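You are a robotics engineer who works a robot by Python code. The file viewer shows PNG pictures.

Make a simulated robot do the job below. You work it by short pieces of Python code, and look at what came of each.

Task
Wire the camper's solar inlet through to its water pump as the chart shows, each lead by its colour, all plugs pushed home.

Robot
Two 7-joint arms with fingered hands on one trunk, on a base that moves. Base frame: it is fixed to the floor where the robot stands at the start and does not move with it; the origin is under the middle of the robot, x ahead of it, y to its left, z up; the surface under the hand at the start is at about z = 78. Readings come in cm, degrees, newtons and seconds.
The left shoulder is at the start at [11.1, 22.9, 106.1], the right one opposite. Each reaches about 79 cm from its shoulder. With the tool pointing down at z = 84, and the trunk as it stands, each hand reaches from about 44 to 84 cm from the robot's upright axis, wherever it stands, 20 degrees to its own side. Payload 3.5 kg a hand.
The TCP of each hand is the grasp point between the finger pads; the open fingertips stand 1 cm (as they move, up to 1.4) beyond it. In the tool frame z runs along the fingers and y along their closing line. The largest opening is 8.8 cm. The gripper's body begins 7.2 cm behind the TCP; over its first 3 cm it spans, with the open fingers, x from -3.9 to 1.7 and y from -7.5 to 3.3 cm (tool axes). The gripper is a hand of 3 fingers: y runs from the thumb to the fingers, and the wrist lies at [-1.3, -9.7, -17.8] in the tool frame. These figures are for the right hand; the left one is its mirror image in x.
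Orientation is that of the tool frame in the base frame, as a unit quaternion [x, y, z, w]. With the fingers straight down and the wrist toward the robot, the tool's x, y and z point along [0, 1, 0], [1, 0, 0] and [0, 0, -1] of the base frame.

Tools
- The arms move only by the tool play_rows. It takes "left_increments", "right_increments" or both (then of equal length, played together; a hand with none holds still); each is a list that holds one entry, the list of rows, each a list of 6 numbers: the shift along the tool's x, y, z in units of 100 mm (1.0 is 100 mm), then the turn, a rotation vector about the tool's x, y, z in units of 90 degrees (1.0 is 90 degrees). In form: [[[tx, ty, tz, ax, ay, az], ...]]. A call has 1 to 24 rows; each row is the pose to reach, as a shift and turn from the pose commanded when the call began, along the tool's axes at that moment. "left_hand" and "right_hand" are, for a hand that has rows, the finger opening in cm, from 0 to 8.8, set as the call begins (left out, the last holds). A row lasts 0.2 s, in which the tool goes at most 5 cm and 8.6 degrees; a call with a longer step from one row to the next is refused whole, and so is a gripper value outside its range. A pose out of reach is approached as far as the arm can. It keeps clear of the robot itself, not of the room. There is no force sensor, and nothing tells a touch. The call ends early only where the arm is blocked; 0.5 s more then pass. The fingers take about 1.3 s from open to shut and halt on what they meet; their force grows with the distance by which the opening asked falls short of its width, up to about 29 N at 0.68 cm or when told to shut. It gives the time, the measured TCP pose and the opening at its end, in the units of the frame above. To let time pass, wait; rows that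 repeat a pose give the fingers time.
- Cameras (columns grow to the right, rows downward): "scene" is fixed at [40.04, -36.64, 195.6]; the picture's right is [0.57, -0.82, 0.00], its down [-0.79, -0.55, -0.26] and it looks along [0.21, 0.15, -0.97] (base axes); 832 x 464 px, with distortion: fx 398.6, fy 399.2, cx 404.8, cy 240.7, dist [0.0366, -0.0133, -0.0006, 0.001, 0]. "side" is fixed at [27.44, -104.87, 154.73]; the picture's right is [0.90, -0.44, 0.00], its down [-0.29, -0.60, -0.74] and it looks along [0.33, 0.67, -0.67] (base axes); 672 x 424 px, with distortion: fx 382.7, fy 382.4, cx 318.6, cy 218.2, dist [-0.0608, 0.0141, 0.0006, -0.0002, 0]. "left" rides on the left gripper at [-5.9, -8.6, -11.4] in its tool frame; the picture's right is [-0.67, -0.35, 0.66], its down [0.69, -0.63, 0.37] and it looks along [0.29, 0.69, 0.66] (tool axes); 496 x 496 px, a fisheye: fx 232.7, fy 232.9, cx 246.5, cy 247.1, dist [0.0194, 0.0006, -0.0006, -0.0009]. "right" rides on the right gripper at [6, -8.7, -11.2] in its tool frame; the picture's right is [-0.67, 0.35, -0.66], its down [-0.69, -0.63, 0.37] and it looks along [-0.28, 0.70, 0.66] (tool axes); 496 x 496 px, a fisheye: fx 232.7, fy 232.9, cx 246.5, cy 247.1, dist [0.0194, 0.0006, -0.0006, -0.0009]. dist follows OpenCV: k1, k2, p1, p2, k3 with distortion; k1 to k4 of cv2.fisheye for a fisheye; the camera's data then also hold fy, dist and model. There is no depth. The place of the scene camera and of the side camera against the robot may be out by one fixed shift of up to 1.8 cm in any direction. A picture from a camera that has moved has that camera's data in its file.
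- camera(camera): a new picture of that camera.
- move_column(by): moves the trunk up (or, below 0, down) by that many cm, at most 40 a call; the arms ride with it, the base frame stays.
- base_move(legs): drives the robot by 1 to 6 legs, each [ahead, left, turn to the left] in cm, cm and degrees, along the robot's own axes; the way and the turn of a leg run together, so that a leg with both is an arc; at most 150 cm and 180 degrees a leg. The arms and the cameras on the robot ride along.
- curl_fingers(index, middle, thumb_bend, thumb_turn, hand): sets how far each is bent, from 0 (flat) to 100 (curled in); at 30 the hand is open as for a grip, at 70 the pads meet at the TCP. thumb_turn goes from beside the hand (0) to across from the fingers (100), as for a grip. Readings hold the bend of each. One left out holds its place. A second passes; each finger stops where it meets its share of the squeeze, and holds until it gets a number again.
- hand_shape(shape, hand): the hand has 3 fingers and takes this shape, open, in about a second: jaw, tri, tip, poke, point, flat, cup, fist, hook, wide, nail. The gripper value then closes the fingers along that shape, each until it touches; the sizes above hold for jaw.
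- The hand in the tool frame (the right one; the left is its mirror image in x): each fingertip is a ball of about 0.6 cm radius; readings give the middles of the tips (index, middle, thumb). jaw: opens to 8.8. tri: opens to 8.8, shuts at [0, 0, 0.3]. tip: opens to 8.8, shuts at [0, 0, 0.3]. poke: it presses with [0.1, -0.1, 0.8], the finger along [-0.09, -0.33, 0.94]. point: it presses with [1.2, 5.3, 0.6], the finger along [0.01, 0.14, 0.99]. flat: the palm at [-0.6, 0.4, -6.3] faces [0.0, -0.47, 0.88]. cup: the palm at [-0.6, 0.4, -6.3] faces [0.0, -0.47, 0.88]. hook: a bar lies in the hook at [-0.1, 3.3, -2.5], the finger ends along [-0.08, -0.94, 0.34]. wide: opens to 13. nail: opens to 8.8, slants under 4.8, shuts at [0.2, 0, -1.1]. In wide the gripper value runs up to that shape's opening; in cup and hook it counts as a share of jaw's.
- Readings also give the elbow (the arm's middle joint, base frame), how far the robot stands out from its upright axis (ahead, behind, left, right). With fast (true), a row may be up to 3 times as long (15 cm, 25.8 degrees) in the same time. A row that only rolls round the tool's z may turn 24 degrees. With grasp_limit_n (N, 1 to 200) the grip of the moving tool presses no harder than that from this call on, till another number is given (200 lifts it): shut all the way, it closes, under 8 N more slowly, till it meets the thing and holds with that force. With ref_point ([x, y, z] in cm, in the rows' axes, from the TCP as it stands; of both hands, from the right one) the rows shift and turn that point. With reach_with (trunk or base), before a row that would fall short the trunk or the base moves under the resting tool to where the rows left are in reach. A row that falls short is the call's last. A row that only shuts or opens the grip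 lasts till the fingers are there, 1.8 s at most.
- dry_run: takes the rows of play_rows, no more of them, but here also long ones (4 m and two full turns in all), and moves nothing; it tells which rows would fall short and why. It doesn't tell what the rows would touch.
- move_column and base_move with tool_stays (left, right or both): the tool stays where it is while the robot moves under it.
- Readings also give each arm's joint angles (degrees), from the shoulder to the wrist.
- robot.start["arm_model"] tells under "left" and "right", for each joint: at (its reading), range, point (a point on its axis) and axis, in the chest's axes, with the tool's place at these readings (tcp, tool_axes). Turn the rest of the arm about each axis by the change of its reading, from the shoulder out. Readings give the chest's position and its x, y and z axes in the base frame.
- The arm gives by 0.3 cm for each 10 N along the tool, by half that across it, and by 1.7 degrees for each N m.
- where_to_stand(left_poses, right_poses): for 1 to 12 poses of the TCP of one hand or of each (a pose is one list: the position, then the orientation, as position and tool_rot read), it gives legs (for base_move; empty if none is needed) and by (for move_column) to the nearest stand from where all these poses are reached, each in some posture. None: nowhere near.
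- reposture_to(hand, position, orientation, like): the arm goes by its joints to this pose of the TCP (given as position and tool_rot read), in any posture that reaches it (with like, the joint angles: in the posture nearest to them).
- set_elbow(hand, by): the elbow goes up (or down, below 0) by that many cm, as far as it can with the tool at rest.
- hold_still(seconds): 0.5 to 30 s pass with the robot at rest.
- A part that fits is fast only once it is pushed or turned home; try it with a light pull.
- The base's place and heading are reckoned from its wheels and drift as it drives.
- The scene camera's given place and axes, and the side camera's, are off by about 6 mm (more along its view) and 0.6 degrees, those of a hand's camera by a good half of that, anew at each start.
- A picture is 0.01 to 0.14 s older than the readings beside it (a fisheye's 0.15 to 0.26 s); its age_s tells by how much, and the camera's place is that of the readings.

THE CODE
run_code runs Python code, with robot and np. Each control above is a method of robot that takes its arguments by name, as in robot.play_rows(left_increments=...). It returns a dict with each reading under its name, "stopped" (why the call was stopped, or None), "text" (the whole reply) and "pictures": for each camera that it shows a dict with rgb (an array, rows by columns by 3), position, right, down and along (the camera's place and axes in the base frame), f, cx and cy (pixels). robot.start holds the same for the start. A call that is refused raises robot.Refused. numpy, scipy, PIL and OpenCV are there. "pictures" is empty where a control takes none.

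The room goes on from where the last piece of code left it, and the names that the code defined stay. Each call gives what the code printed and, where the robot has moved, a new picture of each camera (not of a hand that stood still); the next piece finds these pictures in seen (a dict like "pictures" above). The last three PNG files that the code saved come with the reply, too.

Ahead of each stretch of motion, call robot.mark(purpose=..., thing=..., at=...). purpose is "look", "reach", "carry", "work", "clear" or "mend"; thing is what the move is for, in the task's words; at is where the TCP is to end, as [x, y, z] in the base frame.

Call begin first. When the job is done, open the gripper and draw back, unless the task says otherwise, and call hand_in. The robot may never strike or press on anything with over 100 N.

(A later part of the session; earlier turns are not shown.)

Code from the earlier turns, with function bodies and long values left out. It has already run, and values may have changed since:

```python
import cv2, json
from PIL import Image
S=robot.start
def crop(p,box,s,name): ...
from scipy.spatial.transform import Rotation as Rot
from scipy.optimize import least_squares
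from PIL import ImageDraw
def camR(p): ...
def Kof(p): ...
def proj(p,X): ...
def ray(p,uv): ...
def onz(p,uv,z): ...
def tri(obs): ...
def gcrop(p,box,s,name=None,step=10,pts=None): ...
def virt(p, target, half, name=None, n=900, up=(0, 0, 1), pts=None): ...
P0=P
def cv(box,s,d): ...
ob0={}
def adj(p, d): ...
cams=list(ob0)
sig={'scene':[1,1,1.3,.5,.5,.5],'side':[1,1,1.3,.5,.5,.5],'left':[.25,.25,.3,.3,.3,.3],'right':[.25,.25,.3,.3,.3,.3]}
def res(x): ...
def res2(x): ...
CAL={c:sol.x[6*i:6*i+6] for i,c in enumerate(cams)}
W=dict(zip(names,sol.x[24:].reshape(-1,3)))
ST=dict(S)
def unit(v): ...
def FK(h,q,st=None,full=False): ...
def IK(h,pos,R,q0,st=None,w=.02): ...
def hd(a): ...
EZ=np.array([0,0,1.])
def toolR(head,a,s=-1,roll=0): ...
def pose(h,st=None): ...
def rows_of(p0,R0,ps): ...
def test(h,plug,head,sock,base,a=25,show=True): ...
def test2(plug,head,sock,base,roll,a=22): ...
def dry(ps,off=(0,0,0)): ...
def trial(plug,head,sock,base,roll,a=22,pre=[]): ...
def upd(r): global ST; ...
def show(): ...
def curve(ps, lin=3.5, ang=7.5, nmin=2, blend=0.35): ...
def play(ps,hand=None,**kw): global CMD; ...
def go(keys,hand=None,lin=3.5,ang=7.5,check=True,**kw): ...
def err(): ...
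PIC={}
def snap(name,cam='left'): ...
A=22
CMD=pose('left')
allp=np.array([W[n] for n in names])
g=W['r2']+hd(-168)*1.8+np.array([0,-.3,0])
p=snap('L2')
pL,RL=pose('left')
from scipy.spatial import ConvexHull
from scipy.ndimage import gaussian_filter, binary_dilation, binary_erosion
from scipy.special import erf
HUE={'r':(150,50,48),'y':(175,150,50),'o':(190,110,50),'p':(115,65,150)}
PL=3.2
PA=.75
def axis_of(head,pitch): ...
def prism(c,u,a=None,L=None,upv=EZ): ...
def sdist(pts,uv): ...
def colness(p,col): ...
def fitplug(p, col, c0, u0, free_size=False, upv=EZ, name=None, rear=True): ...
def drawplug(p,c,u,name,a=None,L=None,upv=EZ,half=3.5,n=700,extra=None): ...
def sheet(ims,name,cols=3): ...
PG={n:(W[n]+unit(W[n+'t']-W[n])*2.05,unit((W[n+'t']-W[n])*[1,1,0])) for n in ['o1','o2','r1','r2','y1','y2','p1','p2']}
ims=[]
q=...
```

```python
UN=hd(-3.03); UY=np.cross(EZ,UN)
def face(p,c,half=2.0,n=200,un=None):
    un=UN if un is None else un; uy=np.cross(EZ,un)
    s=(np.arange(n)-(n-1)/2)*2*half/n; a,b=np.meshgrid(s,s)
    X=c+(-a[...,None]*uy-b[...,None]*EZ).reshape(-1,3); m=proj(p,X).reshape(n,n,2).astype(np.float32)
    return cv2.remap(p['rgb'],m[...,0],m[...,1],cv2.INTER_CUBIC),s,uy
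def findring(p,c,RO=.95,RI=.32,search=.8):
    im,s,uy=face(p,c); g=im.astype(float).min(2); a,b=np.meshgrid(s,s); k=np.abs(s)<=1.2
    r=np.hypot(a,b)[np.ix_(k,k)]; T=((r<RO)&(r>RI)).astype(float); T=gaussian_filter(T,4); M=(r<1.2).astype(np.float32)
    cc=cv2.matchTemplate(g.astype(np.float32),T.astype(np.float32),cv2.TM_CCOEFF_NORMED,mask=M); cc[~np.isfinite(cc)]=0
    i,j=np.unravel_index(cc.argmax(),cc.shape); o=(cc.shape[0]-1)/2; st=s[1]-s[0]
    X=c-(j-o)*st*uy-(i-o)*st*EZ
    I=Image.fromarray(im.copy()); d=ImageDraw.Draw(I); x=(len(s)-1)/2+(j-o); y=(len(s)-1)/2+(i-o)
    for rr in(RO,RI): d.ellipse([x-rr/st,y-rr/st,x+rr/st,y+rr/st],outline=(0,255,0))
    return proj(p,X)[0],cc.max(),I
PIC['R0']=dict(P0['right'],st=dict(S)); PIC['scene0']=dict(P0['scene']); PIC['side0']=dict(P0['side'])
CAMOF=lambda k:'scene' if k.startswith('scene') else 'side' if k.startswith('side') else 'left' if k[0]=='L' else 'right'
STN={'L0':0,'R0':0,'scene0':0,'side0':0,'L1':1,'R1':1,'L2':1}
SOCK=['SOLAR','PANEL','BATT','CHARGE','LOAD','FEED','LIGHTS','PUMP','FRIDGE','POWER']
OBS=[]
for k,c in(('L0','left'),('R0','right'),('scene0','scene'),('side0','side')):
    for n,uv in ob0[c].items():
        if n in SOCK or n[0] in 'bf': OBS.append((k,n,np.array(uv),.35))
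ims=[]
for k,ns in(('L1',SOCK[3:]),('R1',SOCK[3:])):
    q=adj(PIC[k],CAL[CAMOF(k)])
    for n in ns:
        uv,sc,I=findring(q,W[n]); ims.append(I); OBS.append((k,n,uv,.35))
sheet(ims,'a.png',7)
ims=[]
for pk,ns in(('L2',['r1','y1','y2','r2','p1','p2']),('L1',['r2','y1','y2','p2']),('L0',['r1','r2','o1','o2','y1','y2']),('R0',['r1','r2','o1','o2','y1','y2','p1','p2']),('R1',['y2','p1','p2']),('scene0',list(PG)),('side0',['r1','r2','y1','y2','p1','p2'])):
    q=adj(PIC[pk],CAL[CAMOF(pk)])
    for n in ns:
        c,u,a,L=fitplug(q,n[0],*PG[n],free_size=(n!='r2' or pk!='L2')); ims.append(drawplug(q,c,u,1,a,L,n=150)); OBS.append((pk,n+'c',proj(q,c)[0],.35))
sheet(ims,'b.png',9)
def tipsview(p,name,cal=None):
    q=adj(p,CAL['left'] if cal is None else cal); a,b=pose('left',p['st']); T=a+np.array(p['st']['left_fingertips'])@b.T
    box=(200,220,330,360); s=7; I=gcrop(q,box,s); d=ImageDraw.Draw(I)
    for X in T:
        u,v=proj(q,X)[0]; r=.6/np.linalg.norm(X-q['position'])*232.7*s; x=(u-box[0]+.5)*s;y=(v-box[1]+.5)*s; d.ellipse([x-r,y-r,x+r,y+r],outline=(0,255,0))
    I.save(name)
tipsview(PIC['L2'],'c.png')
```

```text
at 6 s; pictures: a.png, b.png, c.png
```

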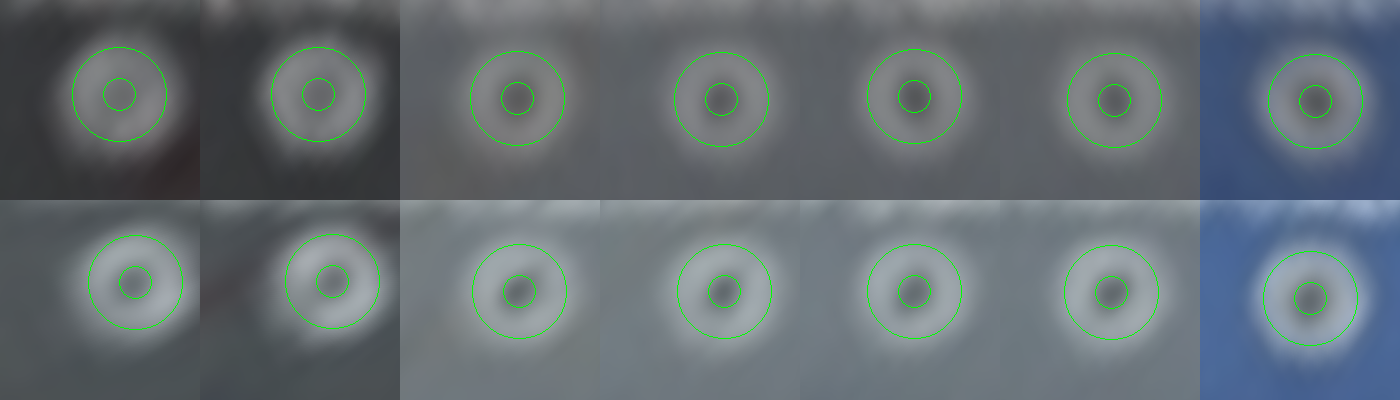

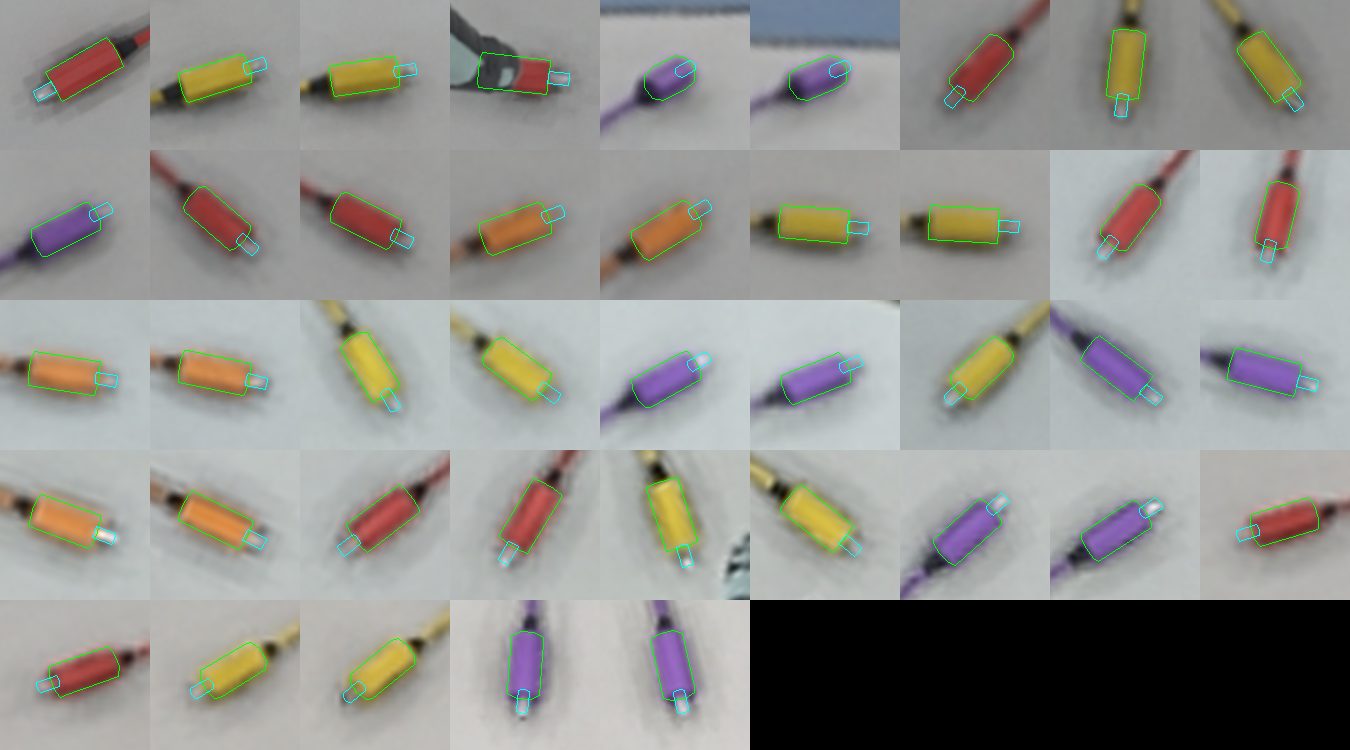

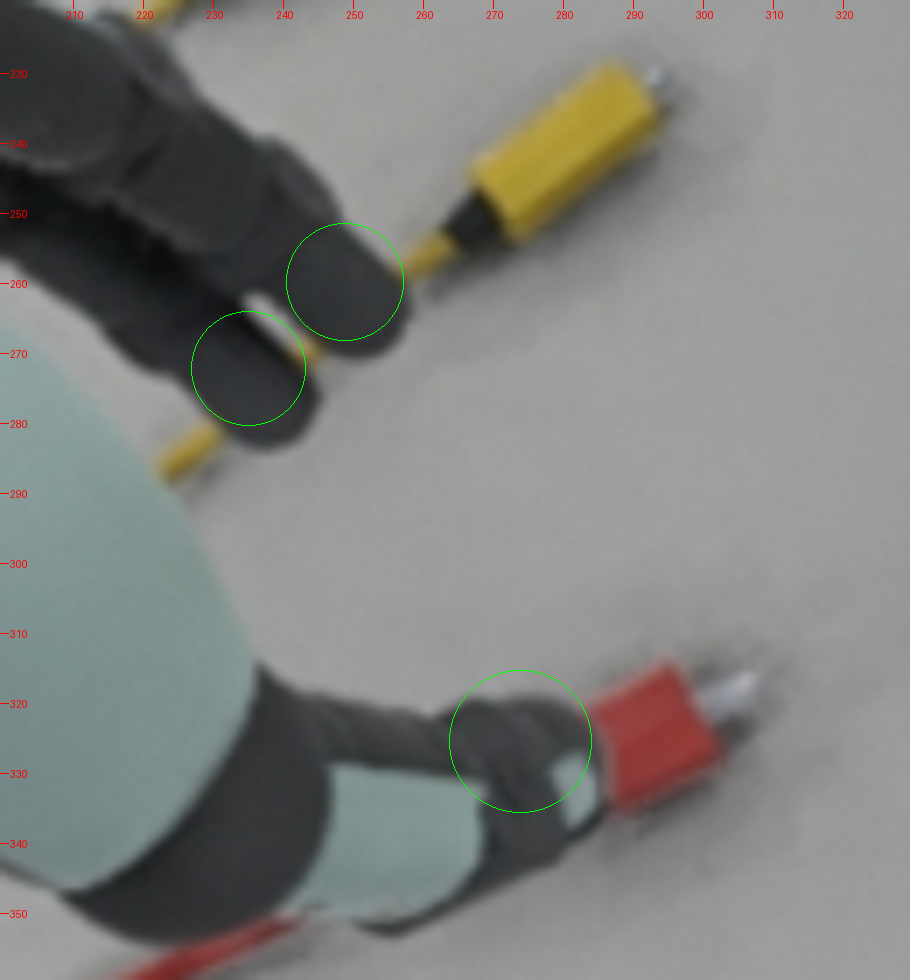

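```python
TIPOBS=[('L2',0,(250,262.5)),('L2',1,(236.5,275.2)),('L2',2,(276,329))]
def stn_apply(p,t):
    R=Rot.from_rotvec(np.radians(t[3:])).as_matrix(); o=np.array([7,-40,0.]); q=dict(p)
    q['position']=o+R@(p['position']-o)+t[:3]
    for k in('right','down','along'): q[k]=R@p[k]
    return q
for n in PG: W[n+'c']=PG[n][0]
CUR=1; STT={0:np.zeros(6)}; PN={}
SIGP=np.array([.03,.03,.03,.06,.06,.06])
def BA(verbose=True):
    global CAL,STT,PN
    pn=sorted({o[1] for o in OBS}); pk=sorted({o[0] for o in OBS}); sts=sorted({STN[k] for k in pk}-{CUR}); hk=[k for k in pk if k[0] in 'LR']
    by={k:([pn.index(o[1]) for o in OBS if o[0]==k],np.array([o[2] for o in OBS if o[0]==k]),np.array([o[3] for o in OBS if o[0]==k])[:,None]) for k in pk}
    x0=np.r_[np.ravel([CAL[c] for c in cams]),np.ravel([STT.get(s,np.zeros(6)) for s in sts]),np.ravel([PN.get(k,np.zeros(6)) for k in hk]),np.ravel([W[n] for n in pn])]
    i1=24;i2=i1+6*len(sts);i3=i2+6*len(hk)
    pi=[i for i,n in enumerate(pn) if n[-1]=='c']; si=[i for i,n in enumerate(pn) if n in SOCK]
    def un(x): return dict(zip(cams,x[:24].reshape(-1,6))),dict(zip(sts,x[i1:i2].reshape(-1,6))),dict(zip(hk,x[i2:i3].reshape(-1,6))),x[i3:].reshape(-1,3)
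    def f(x,parts=False):
        cal,st,no,X=un(x); r=[];out={}
        for k in pk:
            q=adj(PIC[k],cal[CAMOF(k)]+no.get(k,0))
            if STN[k]!=CUR: q=stn_apply(q,st[STN[k]])
            e=proj(q,X[by[k][0]])-by[k][1]; out[k]=e; r.append((e/by[k][2]).ravel())
        if parts: return out
        for k,i,uv in TIPOBS:
            a,b=pose('left',PIC[k]['st']); r.append((proj(adj(PIC[k],cal['left']),a+b@PIC[k]['st']['left_fingertips'][i])[0]-uv)/2.)
        r+=[cal[c]/sig[c] for c in cams]+[st[s]/[1,1,.1,.1,.1,.7] for s in sts]+[no[k]/SIGP for k in hk]
        r.append((X[pi,2]-X[pi,2].mean())/.04); r.append((X[si,2]-X[si,2].mean())/.03)
        D=X[si,:2]-X[si,:2].mean(0); sl=(D[:,0]@D[:,1])/(D[:,1]@D[:,1]); r.append((D[:,0]-sl*D[:,1])/.05)
        return np.concatenate(r)
    s=least_squares(f,x0,loss='soft_l1',f_scale=2,max_nfev=12)
    CAL,STT,PN,X=un(s.x)
    for n,v in zip(pn,X): W[n]=v
    if verbose:
        print('rms',np.sqrt(np.mean(s.fun**2)).round(2),'left',CAL['left'],'stn',STT)
        print({k:float(np.sqrt(np.mean(e**2)).round(2)) for k,e in f(s.x,True).items()})
        D=X[si,:2]-X[si,:2].mean(0); print('heading',-np.degrees(np.arctan((D[:,0]@D[:,1])/(D[:,1]@D[:,1]))).round(2),'z sock',X[si,2].mean().round(2),'z plug',X[pi,2].mean().round(2))
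        C=np.linalg.inv(s.jac.T@s.jac); sd=np.sqrt(np.diag(C)); print('sd left',sd[6*cams.index('left'):][:6],'sd z',sd[i3+3*pi[0]+2].round(2))
def cam(k):
    q=adj(PIC[k],CAL[CAMOF(k)]+PN.get(k,0))
    return q if STN.get(k,CUR)==CUR else stn_apply(q,STT[STN[k]])
import time; t0=time.time(); BA(); print(time.time()-t0)
for n in SOCK+[k+'c' for k in PG]: print(n,W[n])
print(CAL,PN)
```

```text
rms 0.4 left [-0.23 -0.13  0.36 -0.12 -0.05 -0.01] stn {0: array([ 0.25, -0.61,  0.03,  0.  ,  0.01, -0.08])}
{'L0': 0.19, 'L1': 0.1, 'L2': 0.09, 'R0': 0.14, 'R1': 0.12, 'scene0': 0.14, 'side0': 0.1}
heading -3.18 z sock 83.24 z plug 79.0
sd left [0.07 0.09 0.12 0.11 0.14 0.14] sd z 0.15
3.2224037647247314
SOLAR [81.79 16.88 83.24]
PANEL [81.04  3.49 83.23]
BATT [80.6  -4.48 83.24]
CHARGE [ 79.93 -16.41  83.24]
LOAD [ 79.43 -25.36  83.23]
FEED [ 78.83 -36.32  83.23]
LIGHTS [ 78.51 -42.23  83.24]
PUMP [ 78.19 -47.77  83.23]
FRIDGE [ 77.88 -53.28  83.23]
POWER [ 77.19 -65.68  83.24]
o1c [67.89  3.87 79.  ]
o2c [59.44 -1.45 79.  ]
r1c [ 51.95 -14.33  79.  ]
r2c [ 53.68 -24.18  78.99]
y1c [ 51.38 -34.85  79.  ]
y2c [ 55.13 -44.08  78.99]
p1c [ 46.95 -72.14  79.01]
p2c [ 55.09 -77.92  79.  ]
{'scene': array([-1.3 ,  0.11,  2.17,  0.44,  0.06,  0.51]), 'side': array([-0.76, -0.19,  0.84,  0.13,  0.07, -0.01]), 'right': array([ 0.33, -0.04, -0.18, -0.05, -0.15, -0.27]), 'left': array([-0.23, -0.13,  0.36, -0.12, -0.05, -0.01])} {'L0': array([ 0.  ,  0.  , -0.01, -0.01,  0.04, -0.  ]), 'L1': array([-0.  ,  0.  ,  0.  , -0.01, -0.03,  0.  ]), 'L2': array([-0.  ,  0.  ,  0.  , -0.  , -0.01,  0.  ]), 'R0': array([ 0.  , -0.01,  0.  ,  0.02,  0.  ,  0.01]), 'R1': array([ 0.  ,  0.01, -0.01, -0.02, -0.01, -0.02])}
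at 6 s; pictures: none, as the robot has not moved
```

```python
ZC=79.0
def flat(q,c,u,z=None):
    z=ZC if z is None else z
    v=c-q['position']; c2=q['position']+v*(z-q['position'][2])/v[2]
    n=np.cross(v,u); uh=unit(np.cross(n,EZ)); uh*=np.sign(uh@u)
    return c2,np.degrees(np.arctan2(uh[1],uh[0]))
for k in('L1','L2','R0','L0','scene0'):
    q=cam(k); c,u,_,_=fitplug(q,'r',W['r2c'],hd(-168),free_size=k!='L2'); print(k,flat(q,c,u))
head=-168.3
G=W['r2c']-hd(head)*.3+EZ*.53
r=go([(G+EZ*.7,toolR(head,A))],lin=3); show(); print(err())
p=snap('L3'); STN['L3']=1; q=cam('L3')
c,u,_,_=fitplug(q,'r',W['r2c'],hd(head),name='a.png'); print(flat(q,c,u),W['r2c'])
c1,u1,a,L=fitplug(q,'y',W['y1c'],hd(-160),name='b.png',free_size=True); print(flat(q,c1,u1),W['y1c'],a,L)
c1,u1,a,L=fitplug(q,'r',W['r1c'],hd(-169),name='c.png',free_size=True); print(flat(q,c1,u1),W['r1c'],a,L)
```

```text
L1 (array([ 53.66, -24.17,  79.  ]), np.float64(-169.06386629711355))
L2 (array([ 53.73, -24.18,  79.  ]), np.float64(-170.97753280183153))
R0 (array([ 53.68, -24.2 ,  79.  ]), np.float64(-171.19210995430922))
L0 (array([ 53.65, -24.14,  79.  ]), np.float64(-169.4829608695895))
scene0 (array([ 53.7 , -24.16,  79.  ]), np.float64(-170.6173029067979))
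t 7.6 pos [53.78, -23.93, 80.4] open 4.04 q [69.7, 69.7, -56.5, 102.0, 142.0, -77.2, -12.5] elbow [37.81, 5.86, 99.06] tips [[-0.47, 2.61, 0.34], [0.95, 2.64, 0.28], [0.01, -2.73, 0.16]]
(array([-0.2 ,  0.19,  0.18]), array([-0.19,  0.13,  0.03]))
(array([ 53.99, -23.86,  79.  ]), np.float64(-169.29770957064065)) [ 53.68 -24.18  78.99]
(array([ 51.66, -34.51,  79.  ]), np.float64(-158.12110260176215)) [ 51.38 -34.85  79.  ] 0.685601430769625 2.9712481450076935
(array([ 52.23, -14.23,  79.  ]), np.float64(-170.03508825224728)) [ 51.95 -14.33  79.  ] 0.7104876852082195 3.097578065328235
at 8 s; pictures: scene, left, side, a.png, b.png, c.png
```

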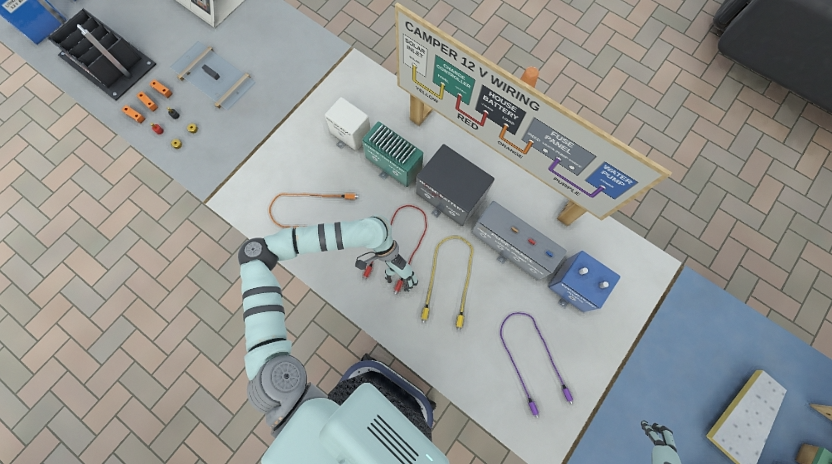

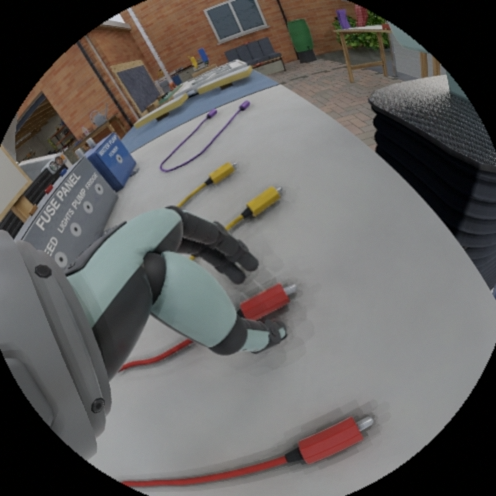

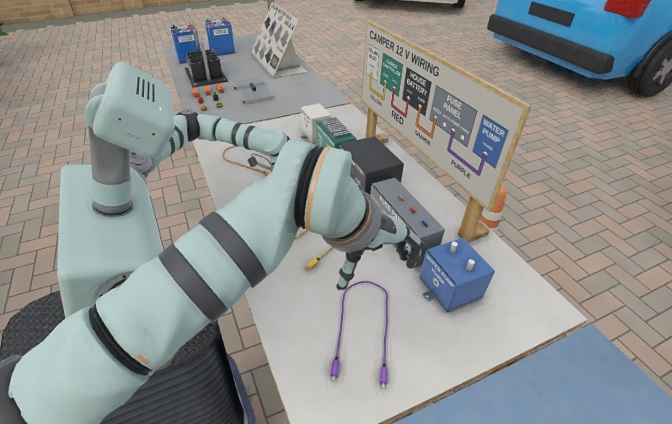

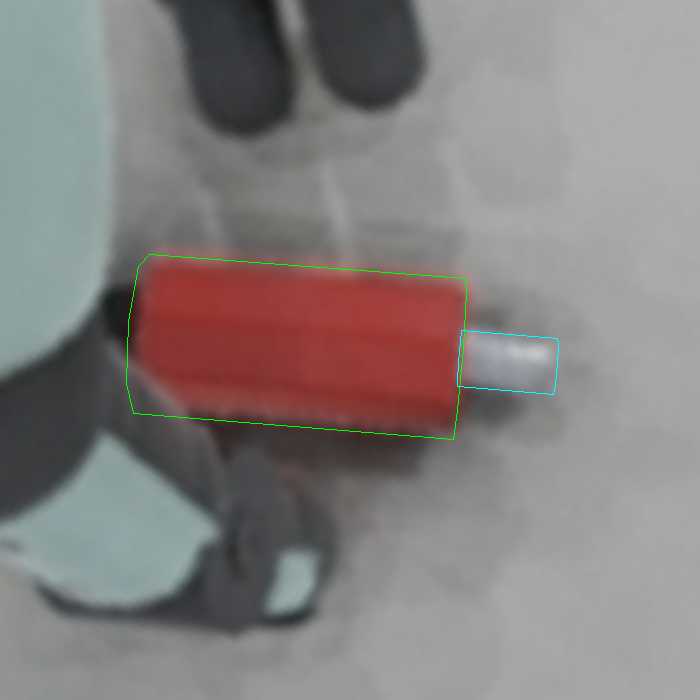

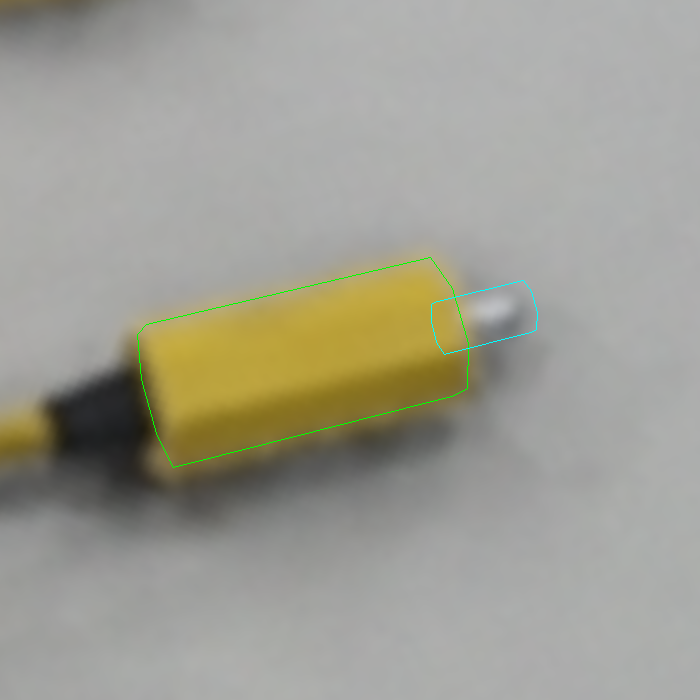

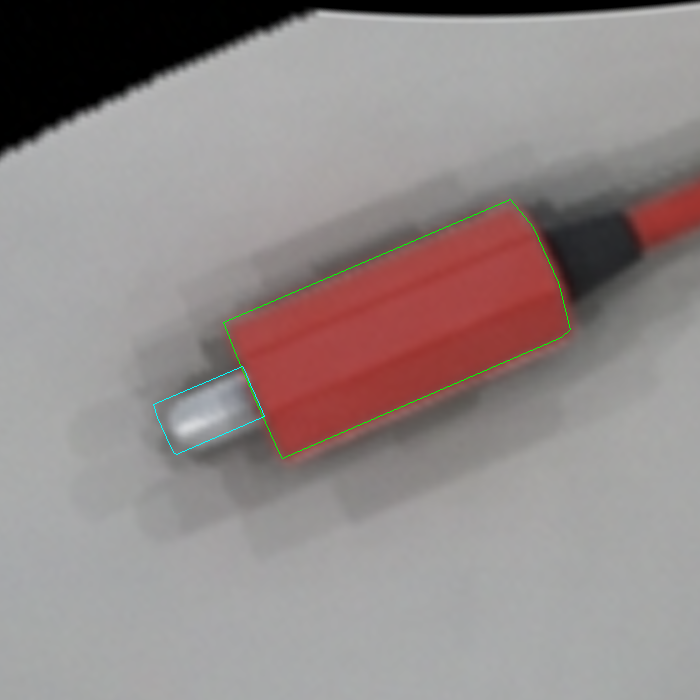

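```python
for k in('L0','L1','L2','L3'):
    a,b=pose('left',PIC[k]['st']); print(k,b.T@(PIC[k]['position']-a),np.degrees(Rot.from_matrix((camR(PIC[k])@b).T@(camR(PIC['L0'])@pose('left',PIC['L0']['st'])[1])).as_rotvec()),FK('left',PIC[k]['st']['left_joint angles'],PIC[k]['st'])[0]-a,PIC[k]['st']['chest position'],PIC[k]['st']['robot x, y, heading'])
print(seen['left']['position'],PIC['L3']['position'])
q=cam('L3'); ims=[]
for n,h_ in(('r2',-169.5),('r1',-169.5),('y1',-158.5),('y2',-158),('p1',-125),('p2',-125)):
    c,u,a,L=fitplug(q,n[0],W[n+'c'],hd(h_),free_size=n!='r2'); OBS.append(('L3',n+'c',proj(q,c)[0],.35))
for k,ns in(('L3',['LIGHTS','PUMP','FRIDGE','POWER']),('L2',['FRIDGE','POWER'])):
    q=cam(k)
    for n in ns:
        uv,sc,I=findring(q,W[n]); ims.append(I); print(k,n,round(sc,2),uv-proj(q,W[n])[0])
        if k=='L3' and sc>.6: OBS.append((k,n,uv,.4))
sheet(ims,'a.png',6)
SIGP=np.array([.08,.08,.08,.08,.08,.08])
BA(); print(PN); print(W['r2c'])
```

```text
L0 [ -5.85  -8.62 -11.28] [-0. -0. -0.] [-0.27 -0.06  0.19] [5.87, -0.2, 103.87] [0.38, 0.02, -0.2]
L1 [ -5.79  -8.57 -11.37] [ 0.05  0.04 -0.06] [-0.47  0.02  0.27] [12.86, -41.15, 103.88] [7.34, -40.55, 0.2]
L2 [ -5.93  -8.58 -11.24] [-0.01  0.06  0.04] [-0.2   0.11  0.02] [12.99, -40.78, 103.72] [7.34, -40.54, 0.2]
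L3 [ -5.75  -8.45 -11.42] [ 0.06 -0.03 -0.05] [-0.21 -0.01  0.08] [12.98, -40.78, 103.72] [7.34, -40.54, 0.2]
[ 51.06 -15.83  93.12] [ 51.06 -15.83  93.12]
L3 LIGHTS 0.64 [0.09 2.11]
L3 PUMP 0.66 [-0.29  2.42]
L3 FRIDGE 0.7 [-0.49  2.43]
L3 POWER 0.86 [-0.48  2.18]
L2 FRIDGE 0.66 [0.17 0.46]
L2 POWER 0.87 [0.11 0.42]
rms 0.46 left [-0.18 -0.19  0.37 -0.15 -0.06  0.07] stn {0: array([ 0.28, -0.47,  0.03, -0.  ,  0.02, -0.08])}
{'L0': 0.19, 'L1': 0.08, 'L2': 0.17, 'L3': 0.26, 'R0': 0.15, 'R1': 0.11, 'scene0': 0.15, 'side0': 0.1}
heading -3.25 z sock 83.0 z plug 78.8
sd left [0.08 0.09 0.13 0.11 0.14 0.14] sd z 0.17
{'L0': array([ 0.  , -0.  , -0.02, -0.  ,  0.04, -0.02]), 'L1': array([-0.01, -0.02,  0.03,  0.02, -0.02, -0.01]), 'L2': array([-0.07,  0.16,  0.03, -0.02, -0.02,  0.03]), 'L3': array([ 0.12, -0.12, -0.02, -0.01,  0.01,  0.  ]), 'R0': array([ 0.02, -0.02,  0.01,  0.01, -0.02,  0.01]), 'R1': array([ 0.01,  0.02, -0.02, -0.02,  0.01, -0.02])}
[ 53.81 -24.12  78.78]
at 8 s; pictures: a.png
```

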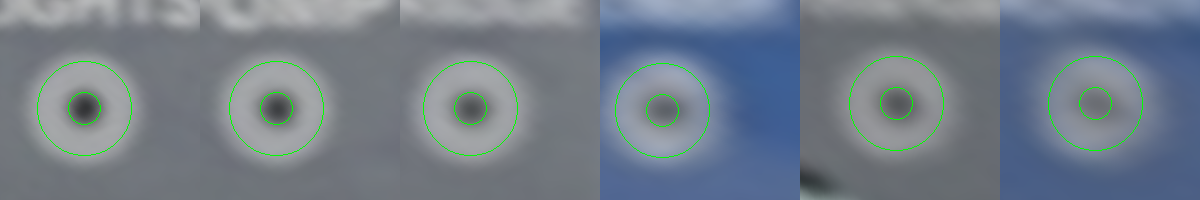

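```python
MOUNT=np.array([-5.85,-8.57,-11.35]); MR=np.mean([camR(PIC[k])@pose('left',PIC[k]['st'])[1] for k in('L0','L1','L2','L3')],0); MR=Rot.from_matrix(MR).as_matrix()
def fixpic(p,w=.15):
    p.setdefault('rep',p['position'].copy()); a,b=pose('left',p['st']); Rc=MR.T@Rot.from_matrix(camR(p)).as_matrix()
    Rm=Rot.from_matrix([Rc.T,b]).mean(weights=[.7,.3]).as_matrix(); p['Rt']=Rm
    p['position']=(1-w)*(a+Rm@MOUNT)+w*p['rep']
for k in('L0','L1','L2','L3'): fixpic(PIC[k])
SIGP=np.array([.05,.05,.05,.05,.05,.05])
BA(); print(PN); print(W['r2c'])
for k in('L0','L1','L2','L3'): fixpic(PIC[k],0)
BA(); print(PN); print(W['r2c'])
print(CMD[0])
```

```text
rms 0.48 left [-0.13 -0.18  0.46 -0.2  -0.04  0.06] stn {0: array([ 0.22, -0.47,  0.04,  0.  ,  0.01, -0.08])}
{'L0': 0.19, 'L1': 0.08, 'L2': 0.2, 'L3': 0.25, 'R0': 0.16, 'R1': 0.11, 'scene0': 0.15, 'side0': 0.1}
heading -3.24 z sock 82.87 z plug 78.69
sd left [0.07 0.08 0.11 0.1  0.13 0.13] sd z 0.15
{'L0': array([ 0.01,  0.  , -0.02, -0.  ,  0.04, -0.  ]), 'L1': array([-0.02, -0.  ,  0.01,  0.01, -0.03,  0.  ]), 'L2': array([ 0.01,  0.14,  0.01, -0.03,  0.  ,  0.01]), 'L3': array([-0.  , -0.11,  0.  ,  0.01, -0.01, -0.  ]), 'R0': array([ 0.01, -0.02,  0.01,  0.02, -0.  ,  0.01]), 'R1': array([ 0.  ,  0.02, -0.01, -0.02, -0.  , -0.02])}
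[ 53.79 -24.12  78.66]
rms 0.49 left [-0.12 -0.17  0.47 -0.21 -0.03  0.06] stn {0: array([ 0.2 , -0.46,  0.04,  0.  ,  0.02, -0.08])}
{'L0': 0.19, 'L1': 0.08, 'L2': 0.21, 'L3': 0.25, 'R0': 0.16, 'R1': 0.11, 'scene0': 0.15, 'side0': 0.1}
heading -3.23 z sock 82.84 z plug 78.66
sd left [0.07 0.08 0.11 0.1  0.13 0.13] sd z 0.15
{'L0': array([ 0.01,  0.01, -0.02, -0.  ,  0.04, -0.  ]), 'L1': array([-0.03, -0.  ,  0.01,  0.  , -0.03,  0.  ]), 'L2': array([ 0.02,  0.14,  0.01, -0.03,  0.  ,  0.  ]), 'L3': array([-0.02, -0.11,  0.  ,  0.01, -0.02, -0.  ]), 'R0': array([ 0.01, -0.02,  0.01,  0.02, -0.  ,  0.01]), 'R1': array([ 0.  ,  0.03, -0.01, -0.02, -0.  , -0.02])}
[ 53.78 -24.12  78.64]
[ 53.98 -24.12  80.22]
at 8 s; pictures: none, as the robot has not moved
```

```python
r=robot.camera(camera='left'); pn_=r['pictures']['left']; print(r['text'])
for nm,p in(('L3',PIC['L3']),('seen',seen['left']),('new',pn_)):
    q=adj(dict(p,position=PIC['L3']['position']),CAL['left']); out=[]
    for n,h_ in(('r2',-169.5),('r1',-169.5),('y1',-158.5),('p1',-125)):
        c,u,a,L=fitplug(q,n[0],W[n+'c'],hd(h_),free_size=n!='r2'); out.append(proj(q,c)[0])
    print(nm,p['age_s'],p.get('rep',p['position']),np.ravel(out))
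print(PIC['L2']['age_s'])
```

```text
taken
L3 0.177 [ 51.06 -15.83  93.12] [264.62 302.98 330.9  440.95 263.01 200.18 244.55 104.62]
seen 0.177 [ 51.06 -15.83  93.12] [264.53 303.06 330.89 440.91 262.86 200.13 244.63 104.53]
new 0.177 [ 51.06 -15.83  93.12] [264.52 303.07 330.86 440.92 262.85 200.17 244.39 104.76]
0.191
at 8 s; pictures: none, as the robot has not moved
```

```python
def resid(ks):
    for k,n,uv,s in OBS:
        if k in ks: print(k,n,proj(cam(k),W[n])[0]-uv)
for k in('L0','L1','L2','L3'): fixpic(PIC[k])
resid(['L2','L3'])
SIGP=np.array([.3,.3,.3,.05,.05,.05]); BA(); 
for k in('L0','L1','L2','L3'): print(k,PN[k][:3]@camR(PIC[k]),PN[k][3:])
resid(['L2','L3'])
```

```text
L2 r1c [-0.28 -0.15]
L2 y1c [-0.02  0.19]
L2 y2c [-0.12  0.2 ]
L2 r2c [-0.1   0.53]
L2 p1c [-0.17  0.14]
L2 p2c [-0.04 -0.31]
L3 r2c [ 0.4  -0.45]
L3 r1c [0.37 0.18]
L3 y1c [0.17 0.1 ]
L3 y2c [ 0.18 -0.04]
L3 p1c [ 0.21 -0.23]
L3 p2c [-0.05  0.75]
L3 LIGHTS [-0.11  0.35]
L3 PUMP [ 0.03 -0.  ]
L3 FRIDGE [ 0.1  -0.18]
L3 POWER [-0.01 -0.38]
rms 0.42 left [-0.12 -0.2   0.36 -0.15 -0.04  0.06] stn {0: array([ 0.14, -0.35,  0.01,  0.  ,  0.03, -0.08])}
{'L0': 0.19, 'L1': 0.08, 'L2': 0.15, 'L3': 0.25, 'R0': 0.15, 'R1': 0.11, 'scene0': 0.15, 'side0': 0.1}
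heading -3.25 z sock 82.91 z plug 78.72
sd left [0.08 0.09 0.2  0.11 0.14 0.14] sd z 0.28
L0 [-0.01 -0.02  0.03] [-0.01  0.01 -0.01]
L1 [0.02 0.14 0.01] [ 0. -0.  0.]
L2 [ 0.06  0.11 -0.22] [ 0.01 -0.    0.  ]
L3 [-0.04 -0.09  0.02] [-0.02 -0.01  0.  ]
L2 r1c [-0.03 -0.19]
L2 y1c [ 0.07 -0.05]
L2 y2c [-0.07  0.  ]
L2 r2c [0.   0.32]
L2 p1c [-0.06  0.1 ]
L2 p2c [ 0.06 -0.32]
L3 r2c [ 0.12 -0.39]
L3 r1c [-0.06  0.09]
L3 y1c [-0.01  0.22]
L3 y2c [0.07 0.05]
L3 p1c [ 0.17 -0.19]
L3 p2c [-0.08  0.8 ]
L3 LIGHTS [-0.23  0.33]
L3 PUMP [-0.07 -0.01]
L3 FRIDGE [ 0.01 -0.18]
L3 POWER [-0.06 -0.36]
at 8 s; pictures: none, as the robot has not moved
```

```python
SIGP=np.array([.12,.12,.12,.05,.05,.05]); BA()
def tcp_true(k):
    p=PIC[k]; return p['position']+PN[k][:3]@camR(p)-p['Rt']@MOUNT
head=-169.5
d=W['r2c']-hd(head)*.3+EZ*.5-tcp_true('L3'); print(d)
d[2]=np.clip(d[2],-1.3,-1.15)
r=go([(CMD[0]+d,toolR(head,A))],lin=1); show(); print(err())
r=play([CMD],hand=0); show(); print(err(),ST['left_bend'])
p=snap('L4'); STN['L4']=1; fixpic(p); q=cam('L4')
c,u,_,_=fitplug(q,'r',W['r2c'],hd(head),name='a.png'); print(flat(q,c,u,W['r2c'][2]),W['r2c'])
```

```text
rms 0.44 left [-0.12 -0.18  0.44 -0.17 -0.04  0.06] stn {0: array([ 0.2 , -0.46,  0.02,  0.  ,  0.02, -0.08])}
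{'L0': 0.19, 'L1': 0.08, 'L2': 0.16, 'L3': 0.25, 'R0': 0.15, 'R1': 0.11, 'scene0': 0.15, 'side0': 0.1}
heading -3.24 z sock 82.9 z plug 78.72
sd left [0.07 0.09 0.15 0.11 0.13 0.14] sd z 0.18
[ 0.31 -0.03 -1.29]
t 8.4 pos [54.13, -24.12, 79.24] open 4.04 q [69.1, 68.1, -56.8, 100.0, 141.7, -77.8, -14.2] elbow [38.31, 5.57, 98.83] tips [[-0.47, 2.61, 0.34], [0.93, 2.53, 0.27], [0.01, -2.73, 0.16]]
(array([-0.16,  0.02,  0.31]), array([-0.25,  0.1 ,  0.3 ]))
t 10.3 pos [54.21, -24.2, 79.39] open 1.33 q [69.1, 67.9, -56.7, 99.7, 142.0, -78.1, -14.8] elbow [37.95, 5.36, 98.41] tips [[-0.46, 0.84, 0.32], [0.85, 0.8, 0.3], [-0.01, -1.71, 0.2]]
(array([-0.08, -0.06,  0.46]), array([-0.46, -0.05, -0.24])) [67.0, 67.0, 61.0, 100.0]
(array([ 53.76, -23.94,  78.69]), np.float64(-172.47797294297786)) [ 53.78 -24.12  78.69]
at 10 s; pictures: scene, left, side, a.png
```

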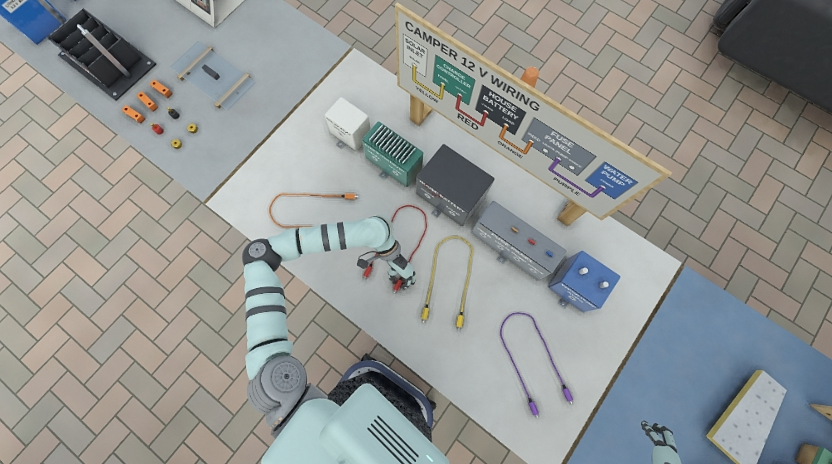

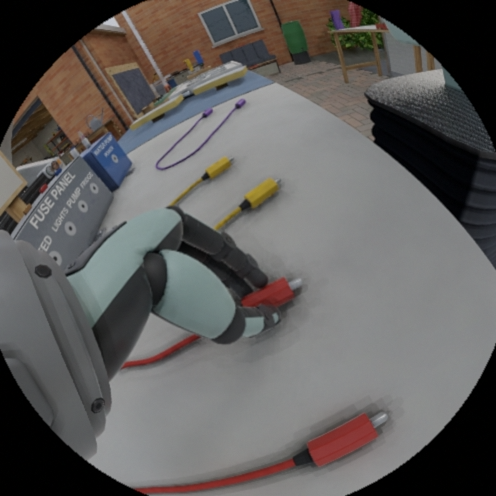

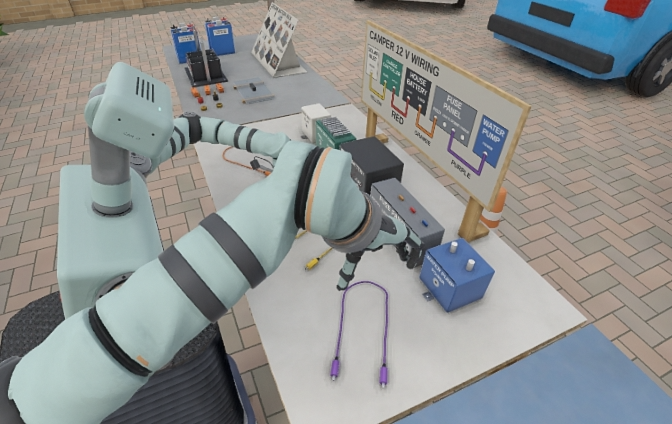

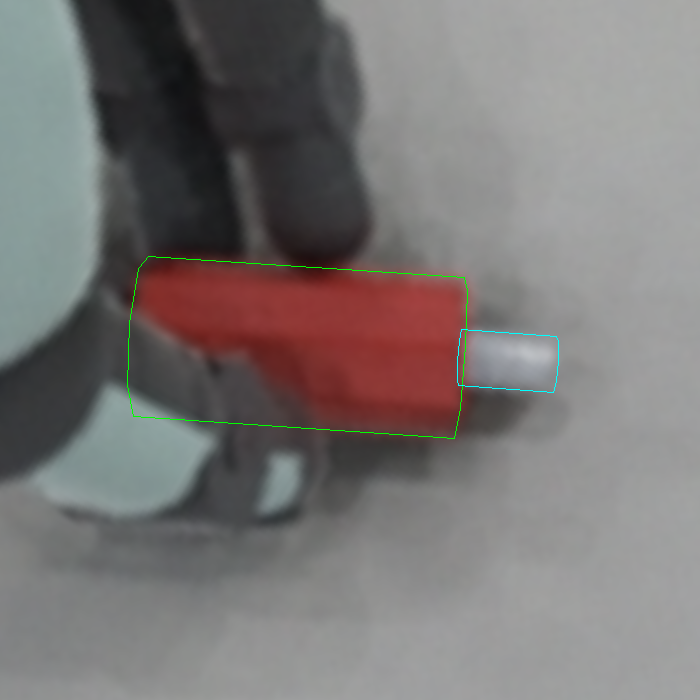

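```python
HEAD={'r1':-170,'r2':-169.5,'y1':-158.5,'y2':-158,'p1':-125,'p2':-125,'o1':-56.7,'o2':-56.5}
def addobs(k,plugs=(),socks=(),name=None,thr=.55):
    global OBS
    OBS=[o for o in OBS if not(o[0]==k and (o[1] in socks or o[1][:-1] in plugs))]
    q=cam(k); ims=[]
    for n in plugs:
        c,u,a,L=fitplug(q,n[0],W[n+'c'],hd(HEAD[n]),free_size=True); OBS.append((k,n+'c',proj(q,c)[0],.35)); ims.append(drawplug(q,c,u,1,a,L,n=200))
    for n in socks:
        uv,sc,I=findring(q,W[n],RO=1.0); ims.append(I); print(k,n,round(sc,2),uv-proj(q,W[n])[0])
        if sc>thr: OBS.append((k,n,uv,.35))
    if name: sheet(ims,name,6)
addobs('L4',['r1','y1','y2','p1'],['LIGHTS','PUMP','FRIDGE','POWER'],'b.png'); BA()
def intool(k,c,u):
    p=PIC[k]; return p['Rt'].T@(c-tcp_true(k)),p['Rt'].T@u
q=cam('L4'); ZC=W['r1c'][2]; c,u,_,_=fitplug(q,'r',W['r2c'],hd(head)); c,h_=flat(q,c,u); H4=intool('L4',c,hd(h_)); print('in tool',H4,tcp_true('L4'))
robot.mark(purpose='carry',thing='red lead, first plug',at=[float(v) for v in W['BATT']-UN*1.9+EZ*.5])
r=go([(CMD[0]+EZ*7,CMD[1])],lin=2.5); show(); print(err())
p=snap('L5'); STN['L5']=1; fixpic(p); PN['L5']=np.zeros(6); q=cam('L5')
c,u,_,_=fitplug(q,'r',tcp_true('L5')+p['Rt']@H4[0],p['Rt']@H4[1],name='a.png'); print(intool('L5',c,u))
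```

```text
L4 LIGHTS 0.67 [ 0.84 -0.56]
L4 PUMP 0.71 [ 0.61 -0.19]
L4 FRIDGE 0.75 [0.57 0.03]
L4 POWER 0.89 [0.68 0.44]
rms 0.45 left [-0.12 -0.17  0.4  -0.12 -0.06  0.08] stn {0: array([ 0.21, -0.46,  0.03, -0.  ,  0.03, -0.08])}
{'L0': 0.2, 'L1': 0.07, 'L2': 0.15, 'L3': 0.25, 'L4': 0.15, 'R0': 0.16, 'R1': 0.11, 'scene0': 0.15, 'side0': 0.1}
heading -3.29 z sock 82.93 z plug 78.74
sd left [0.07 0.09 0.14 0.1  0.13 0.13] sd z 0.16
in tool (array([-0.12, -0.34,  0.77]), array([-0.93, -0.04,  0.38])) [ 54.18 -24.12  79.41]
t 11.9 pos [54.17, -23.92, 86.12] open 0.0 q [77.1, 72.8, -56.6, 102.6, 149.7, -82.7, -8.7] elbow [38.53, 6.07, 102.58] tips [[-0.51, 0.34, 0.24], [0.86, 0.29, 0.28], [-0.02, -0.65, 0.19]]
(array([-0.12,  0.22,  0.19]), array([-0.23,  0.21, -0.17]))
code15:33: RuntimeWarning: divide by zero encountered in divide
  y=np.clip((mm-bg)/(top-bg),.12,.78)
code15:33: RuntimeWarning: invalid value encountered in divide
  y=np.clip((mm-bg)/(top-bg),.12,.78)
Traceback (most recent call last):
  File "code24", line 20, in <module>
    c,u,_,_=fitplug(q,'r',tcp_true('L5')+p['Rt']@H4[0],p['Rt']@H4[1],name='a.png'); print(intool('L5',c,u))
            ~~~~~~~^^^^^^^^^^^^^^^^^^^^^^^^^^^^^^^^^^^^^^^^^^^^^^^^^^^^^^^^^^^^^^^
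  File "code15", line 37, in fitplug
    s=least_squares(f,x,diff_step=None,x_scale=[.1,.1,2,.1,.1],loss='soft_l1',f_scale=.2); x=s.x
ValueError: Residuals are not finite in the initial point.
at 12 s; pictures: scene, left, side, b.png
```

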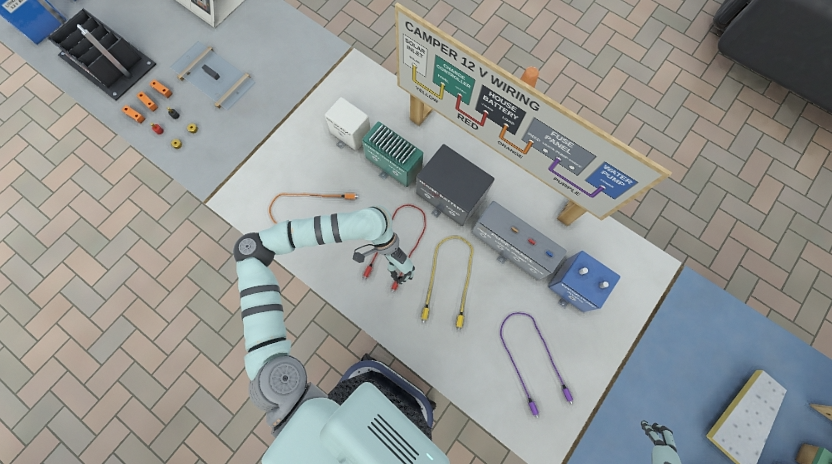

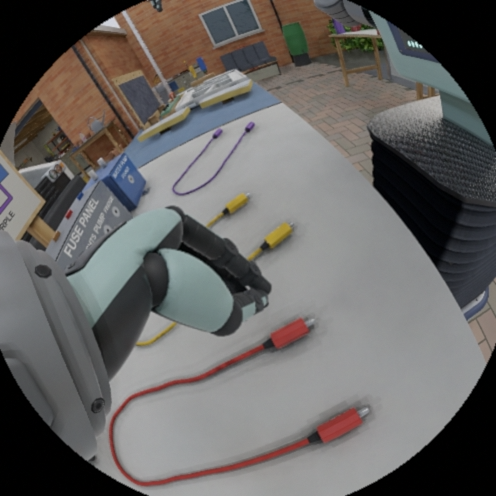

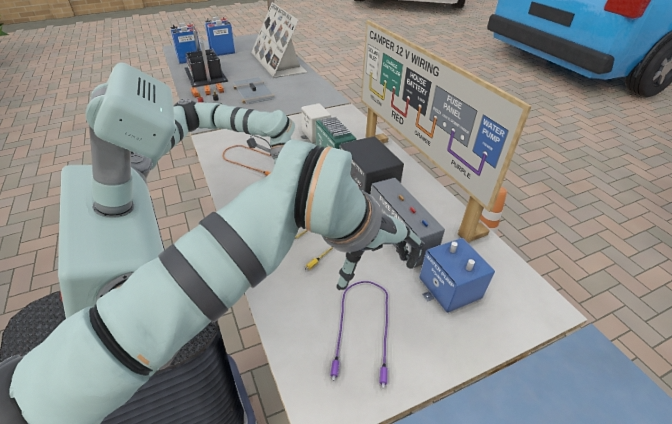

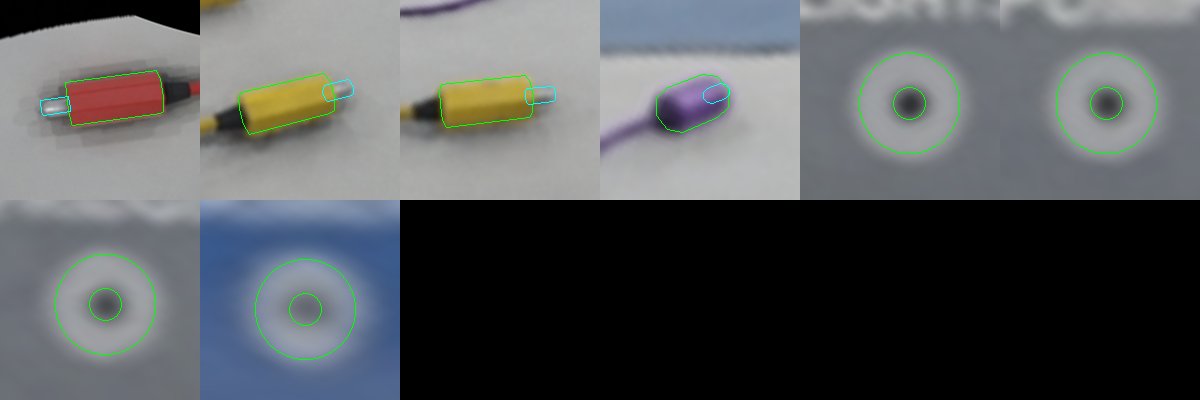

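```python
q=cam('L5')
c,u,a,L=fitplug(q,'r',W['r2c']+[-.5,0,0],hd(-170),free_size=True,name='a.png'); print(flat(q,c,u),a,L)
addobs('L5',['y1','y2','p1','p2'],['FRIDGE','POWER']); BA(); ZC=W['r1c'][2]; q=cam('L5')
c,u,a,L=fitplug(q,'r',W['r2c']+[-.5,0,0],hd(-170),free_size=True,name='a.png'); print(flat(q,c,u),a,L)
c1,u1,a,L=fitplug(q,'r',W['r1c'],hd(-170),free_size=True,name='b.png'); print(flat(q,c1,u1),W['r1c'],a,L)
print(tcp_true('L5'),CMD[0],ST['left_position'])
tips=np.array([[-.46,1.35,.32],[.9,1.35,.29],[0,-1.35,.19]])
for a_,ro in((22,0),(20,7.5),(16,7),(12,5)):
    print(a_,ro,(tips@toolR(0,a_,roll=ro).T)[:,2],(tips@toolR(0,a_).T)[:,2])
```

```text
(array([ 53.73, -23.32,  78.74]), np.float64(-171.0816829427908)) 0.7020928146470967 3.1809764356216954
L5 FRIDGE 0.73 [-0.05  0.13]
L5 POWER 0.88 [-0.13  0.11]
rms 0.44 left [-0.11 -0.17  0.4  -0.12 -0.06  0.09] stn {0: array([ 0.22, -0.47,  0.03, -0.  ,  0.03, -0.08])}
{'L0': 0.2, 'L1': 0.07, 'L2': 0.15, 'L3': 0.25, 'L4': 0.15, 'L5': 0.09, 'R0': 0.16, 'R1': 0.11, 'scene0': 0.15, 'side0': 0.1}
heading -3.29 z sock 82.93 z plug 78.75
sd left [0.07 0.08 0.14 0.1  0.13 0.13] sd z 0.16
(array([ 53.69, -23.3 ,  78.75]), np.float64(-171.09774622095256)) 0.7021545663198174 3.181213349044424
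(array([ 52.07, -14.31,  78.75]), np.float64(-169.95965513547017)) [ 52.03 -14.27  78.75] 0.7310226181692863 3.1660323332770033
[ 54.12 -23.9   86.11] [ 54.29 -24.14  85.93] [54.17, -23.92, 86.12]
22 0 [-0.12 -0.61 -0.18] [-0.12 -0.61 -0.18]
20 7.5 [ 0.03 -0.4  -0.35] [-0.14 -0.58 -0.18]
16 7 [-0.01 -0.36 -0.35] [-0.18 -0.53 -0.18]
12 5 [-0.1  -0.35 -0.3 ] [-0.22 -0.47 -0.19]
at 12 s; pictures: a.png, b.png
```

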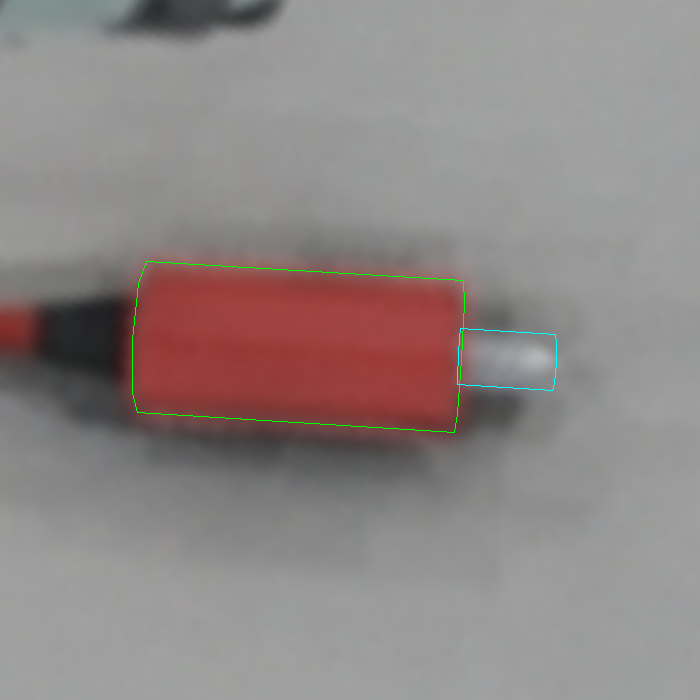

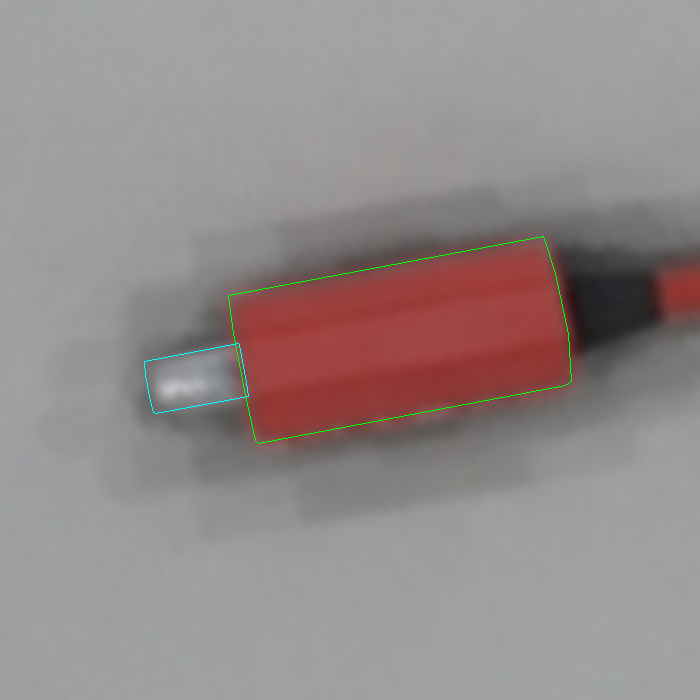

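```python
CMD=(CMD[0]+np.array([-.18,.18,.21]),Rot.from_rotvec(np.radians([-.16,.12,.05])).as_matrix()@CMD[1])
A=18; RO_=7
cc,head=flat(q,c,u); head=-171
def grasp_pose(cc,head,dz=.14):
    R=toolR(head,A,roll=RO_); return cc-hd(head)*.28+EZ*dz+hd(head+90)*.12,R
G=grasp_pose(cc,head)
robot.mark(purpose='mend',thing='red lead, first plug',at=[float(v) for v in G[0]])
r=play([CMD],hand=2.8) if False else None
r=go([(G[0]+EZ*2.5,G[1]),G],hand=2.8,lin=1.3); show(); print(err())
p=snap('L6'); STN['L6']=1; fixpic(p); PN['L6']=np.zeros(6); q=cam('L6')
c,u,_,_=fitplug(q,'r',cc,hd(head),name='a.png'); print(flat(q,c,u),cc)
```

```text
t 13.8 pos [54.1, -23.26, 79.26] open 2.68 q [64.0, 70.9, -52.8, 102.2, 142.6, -73.0, -24.6] elbow [36.02, 6.66, 98.23] tips [[-0.47, 2.04, 0.37], [0.89, 2.06, 0.42], [-0.07, -1.95, 0.23]]
(array([0.11, 0.11, 0.37]), array([ 0.66, -0.4 ,  0.07]))
(array([ 53.73, -23.18,  78.75]), np.float64(-172.48059560695165)) [ 53.69 -23.3   78.75]
at 14 s; pictures: scene, left, side, a.png
```

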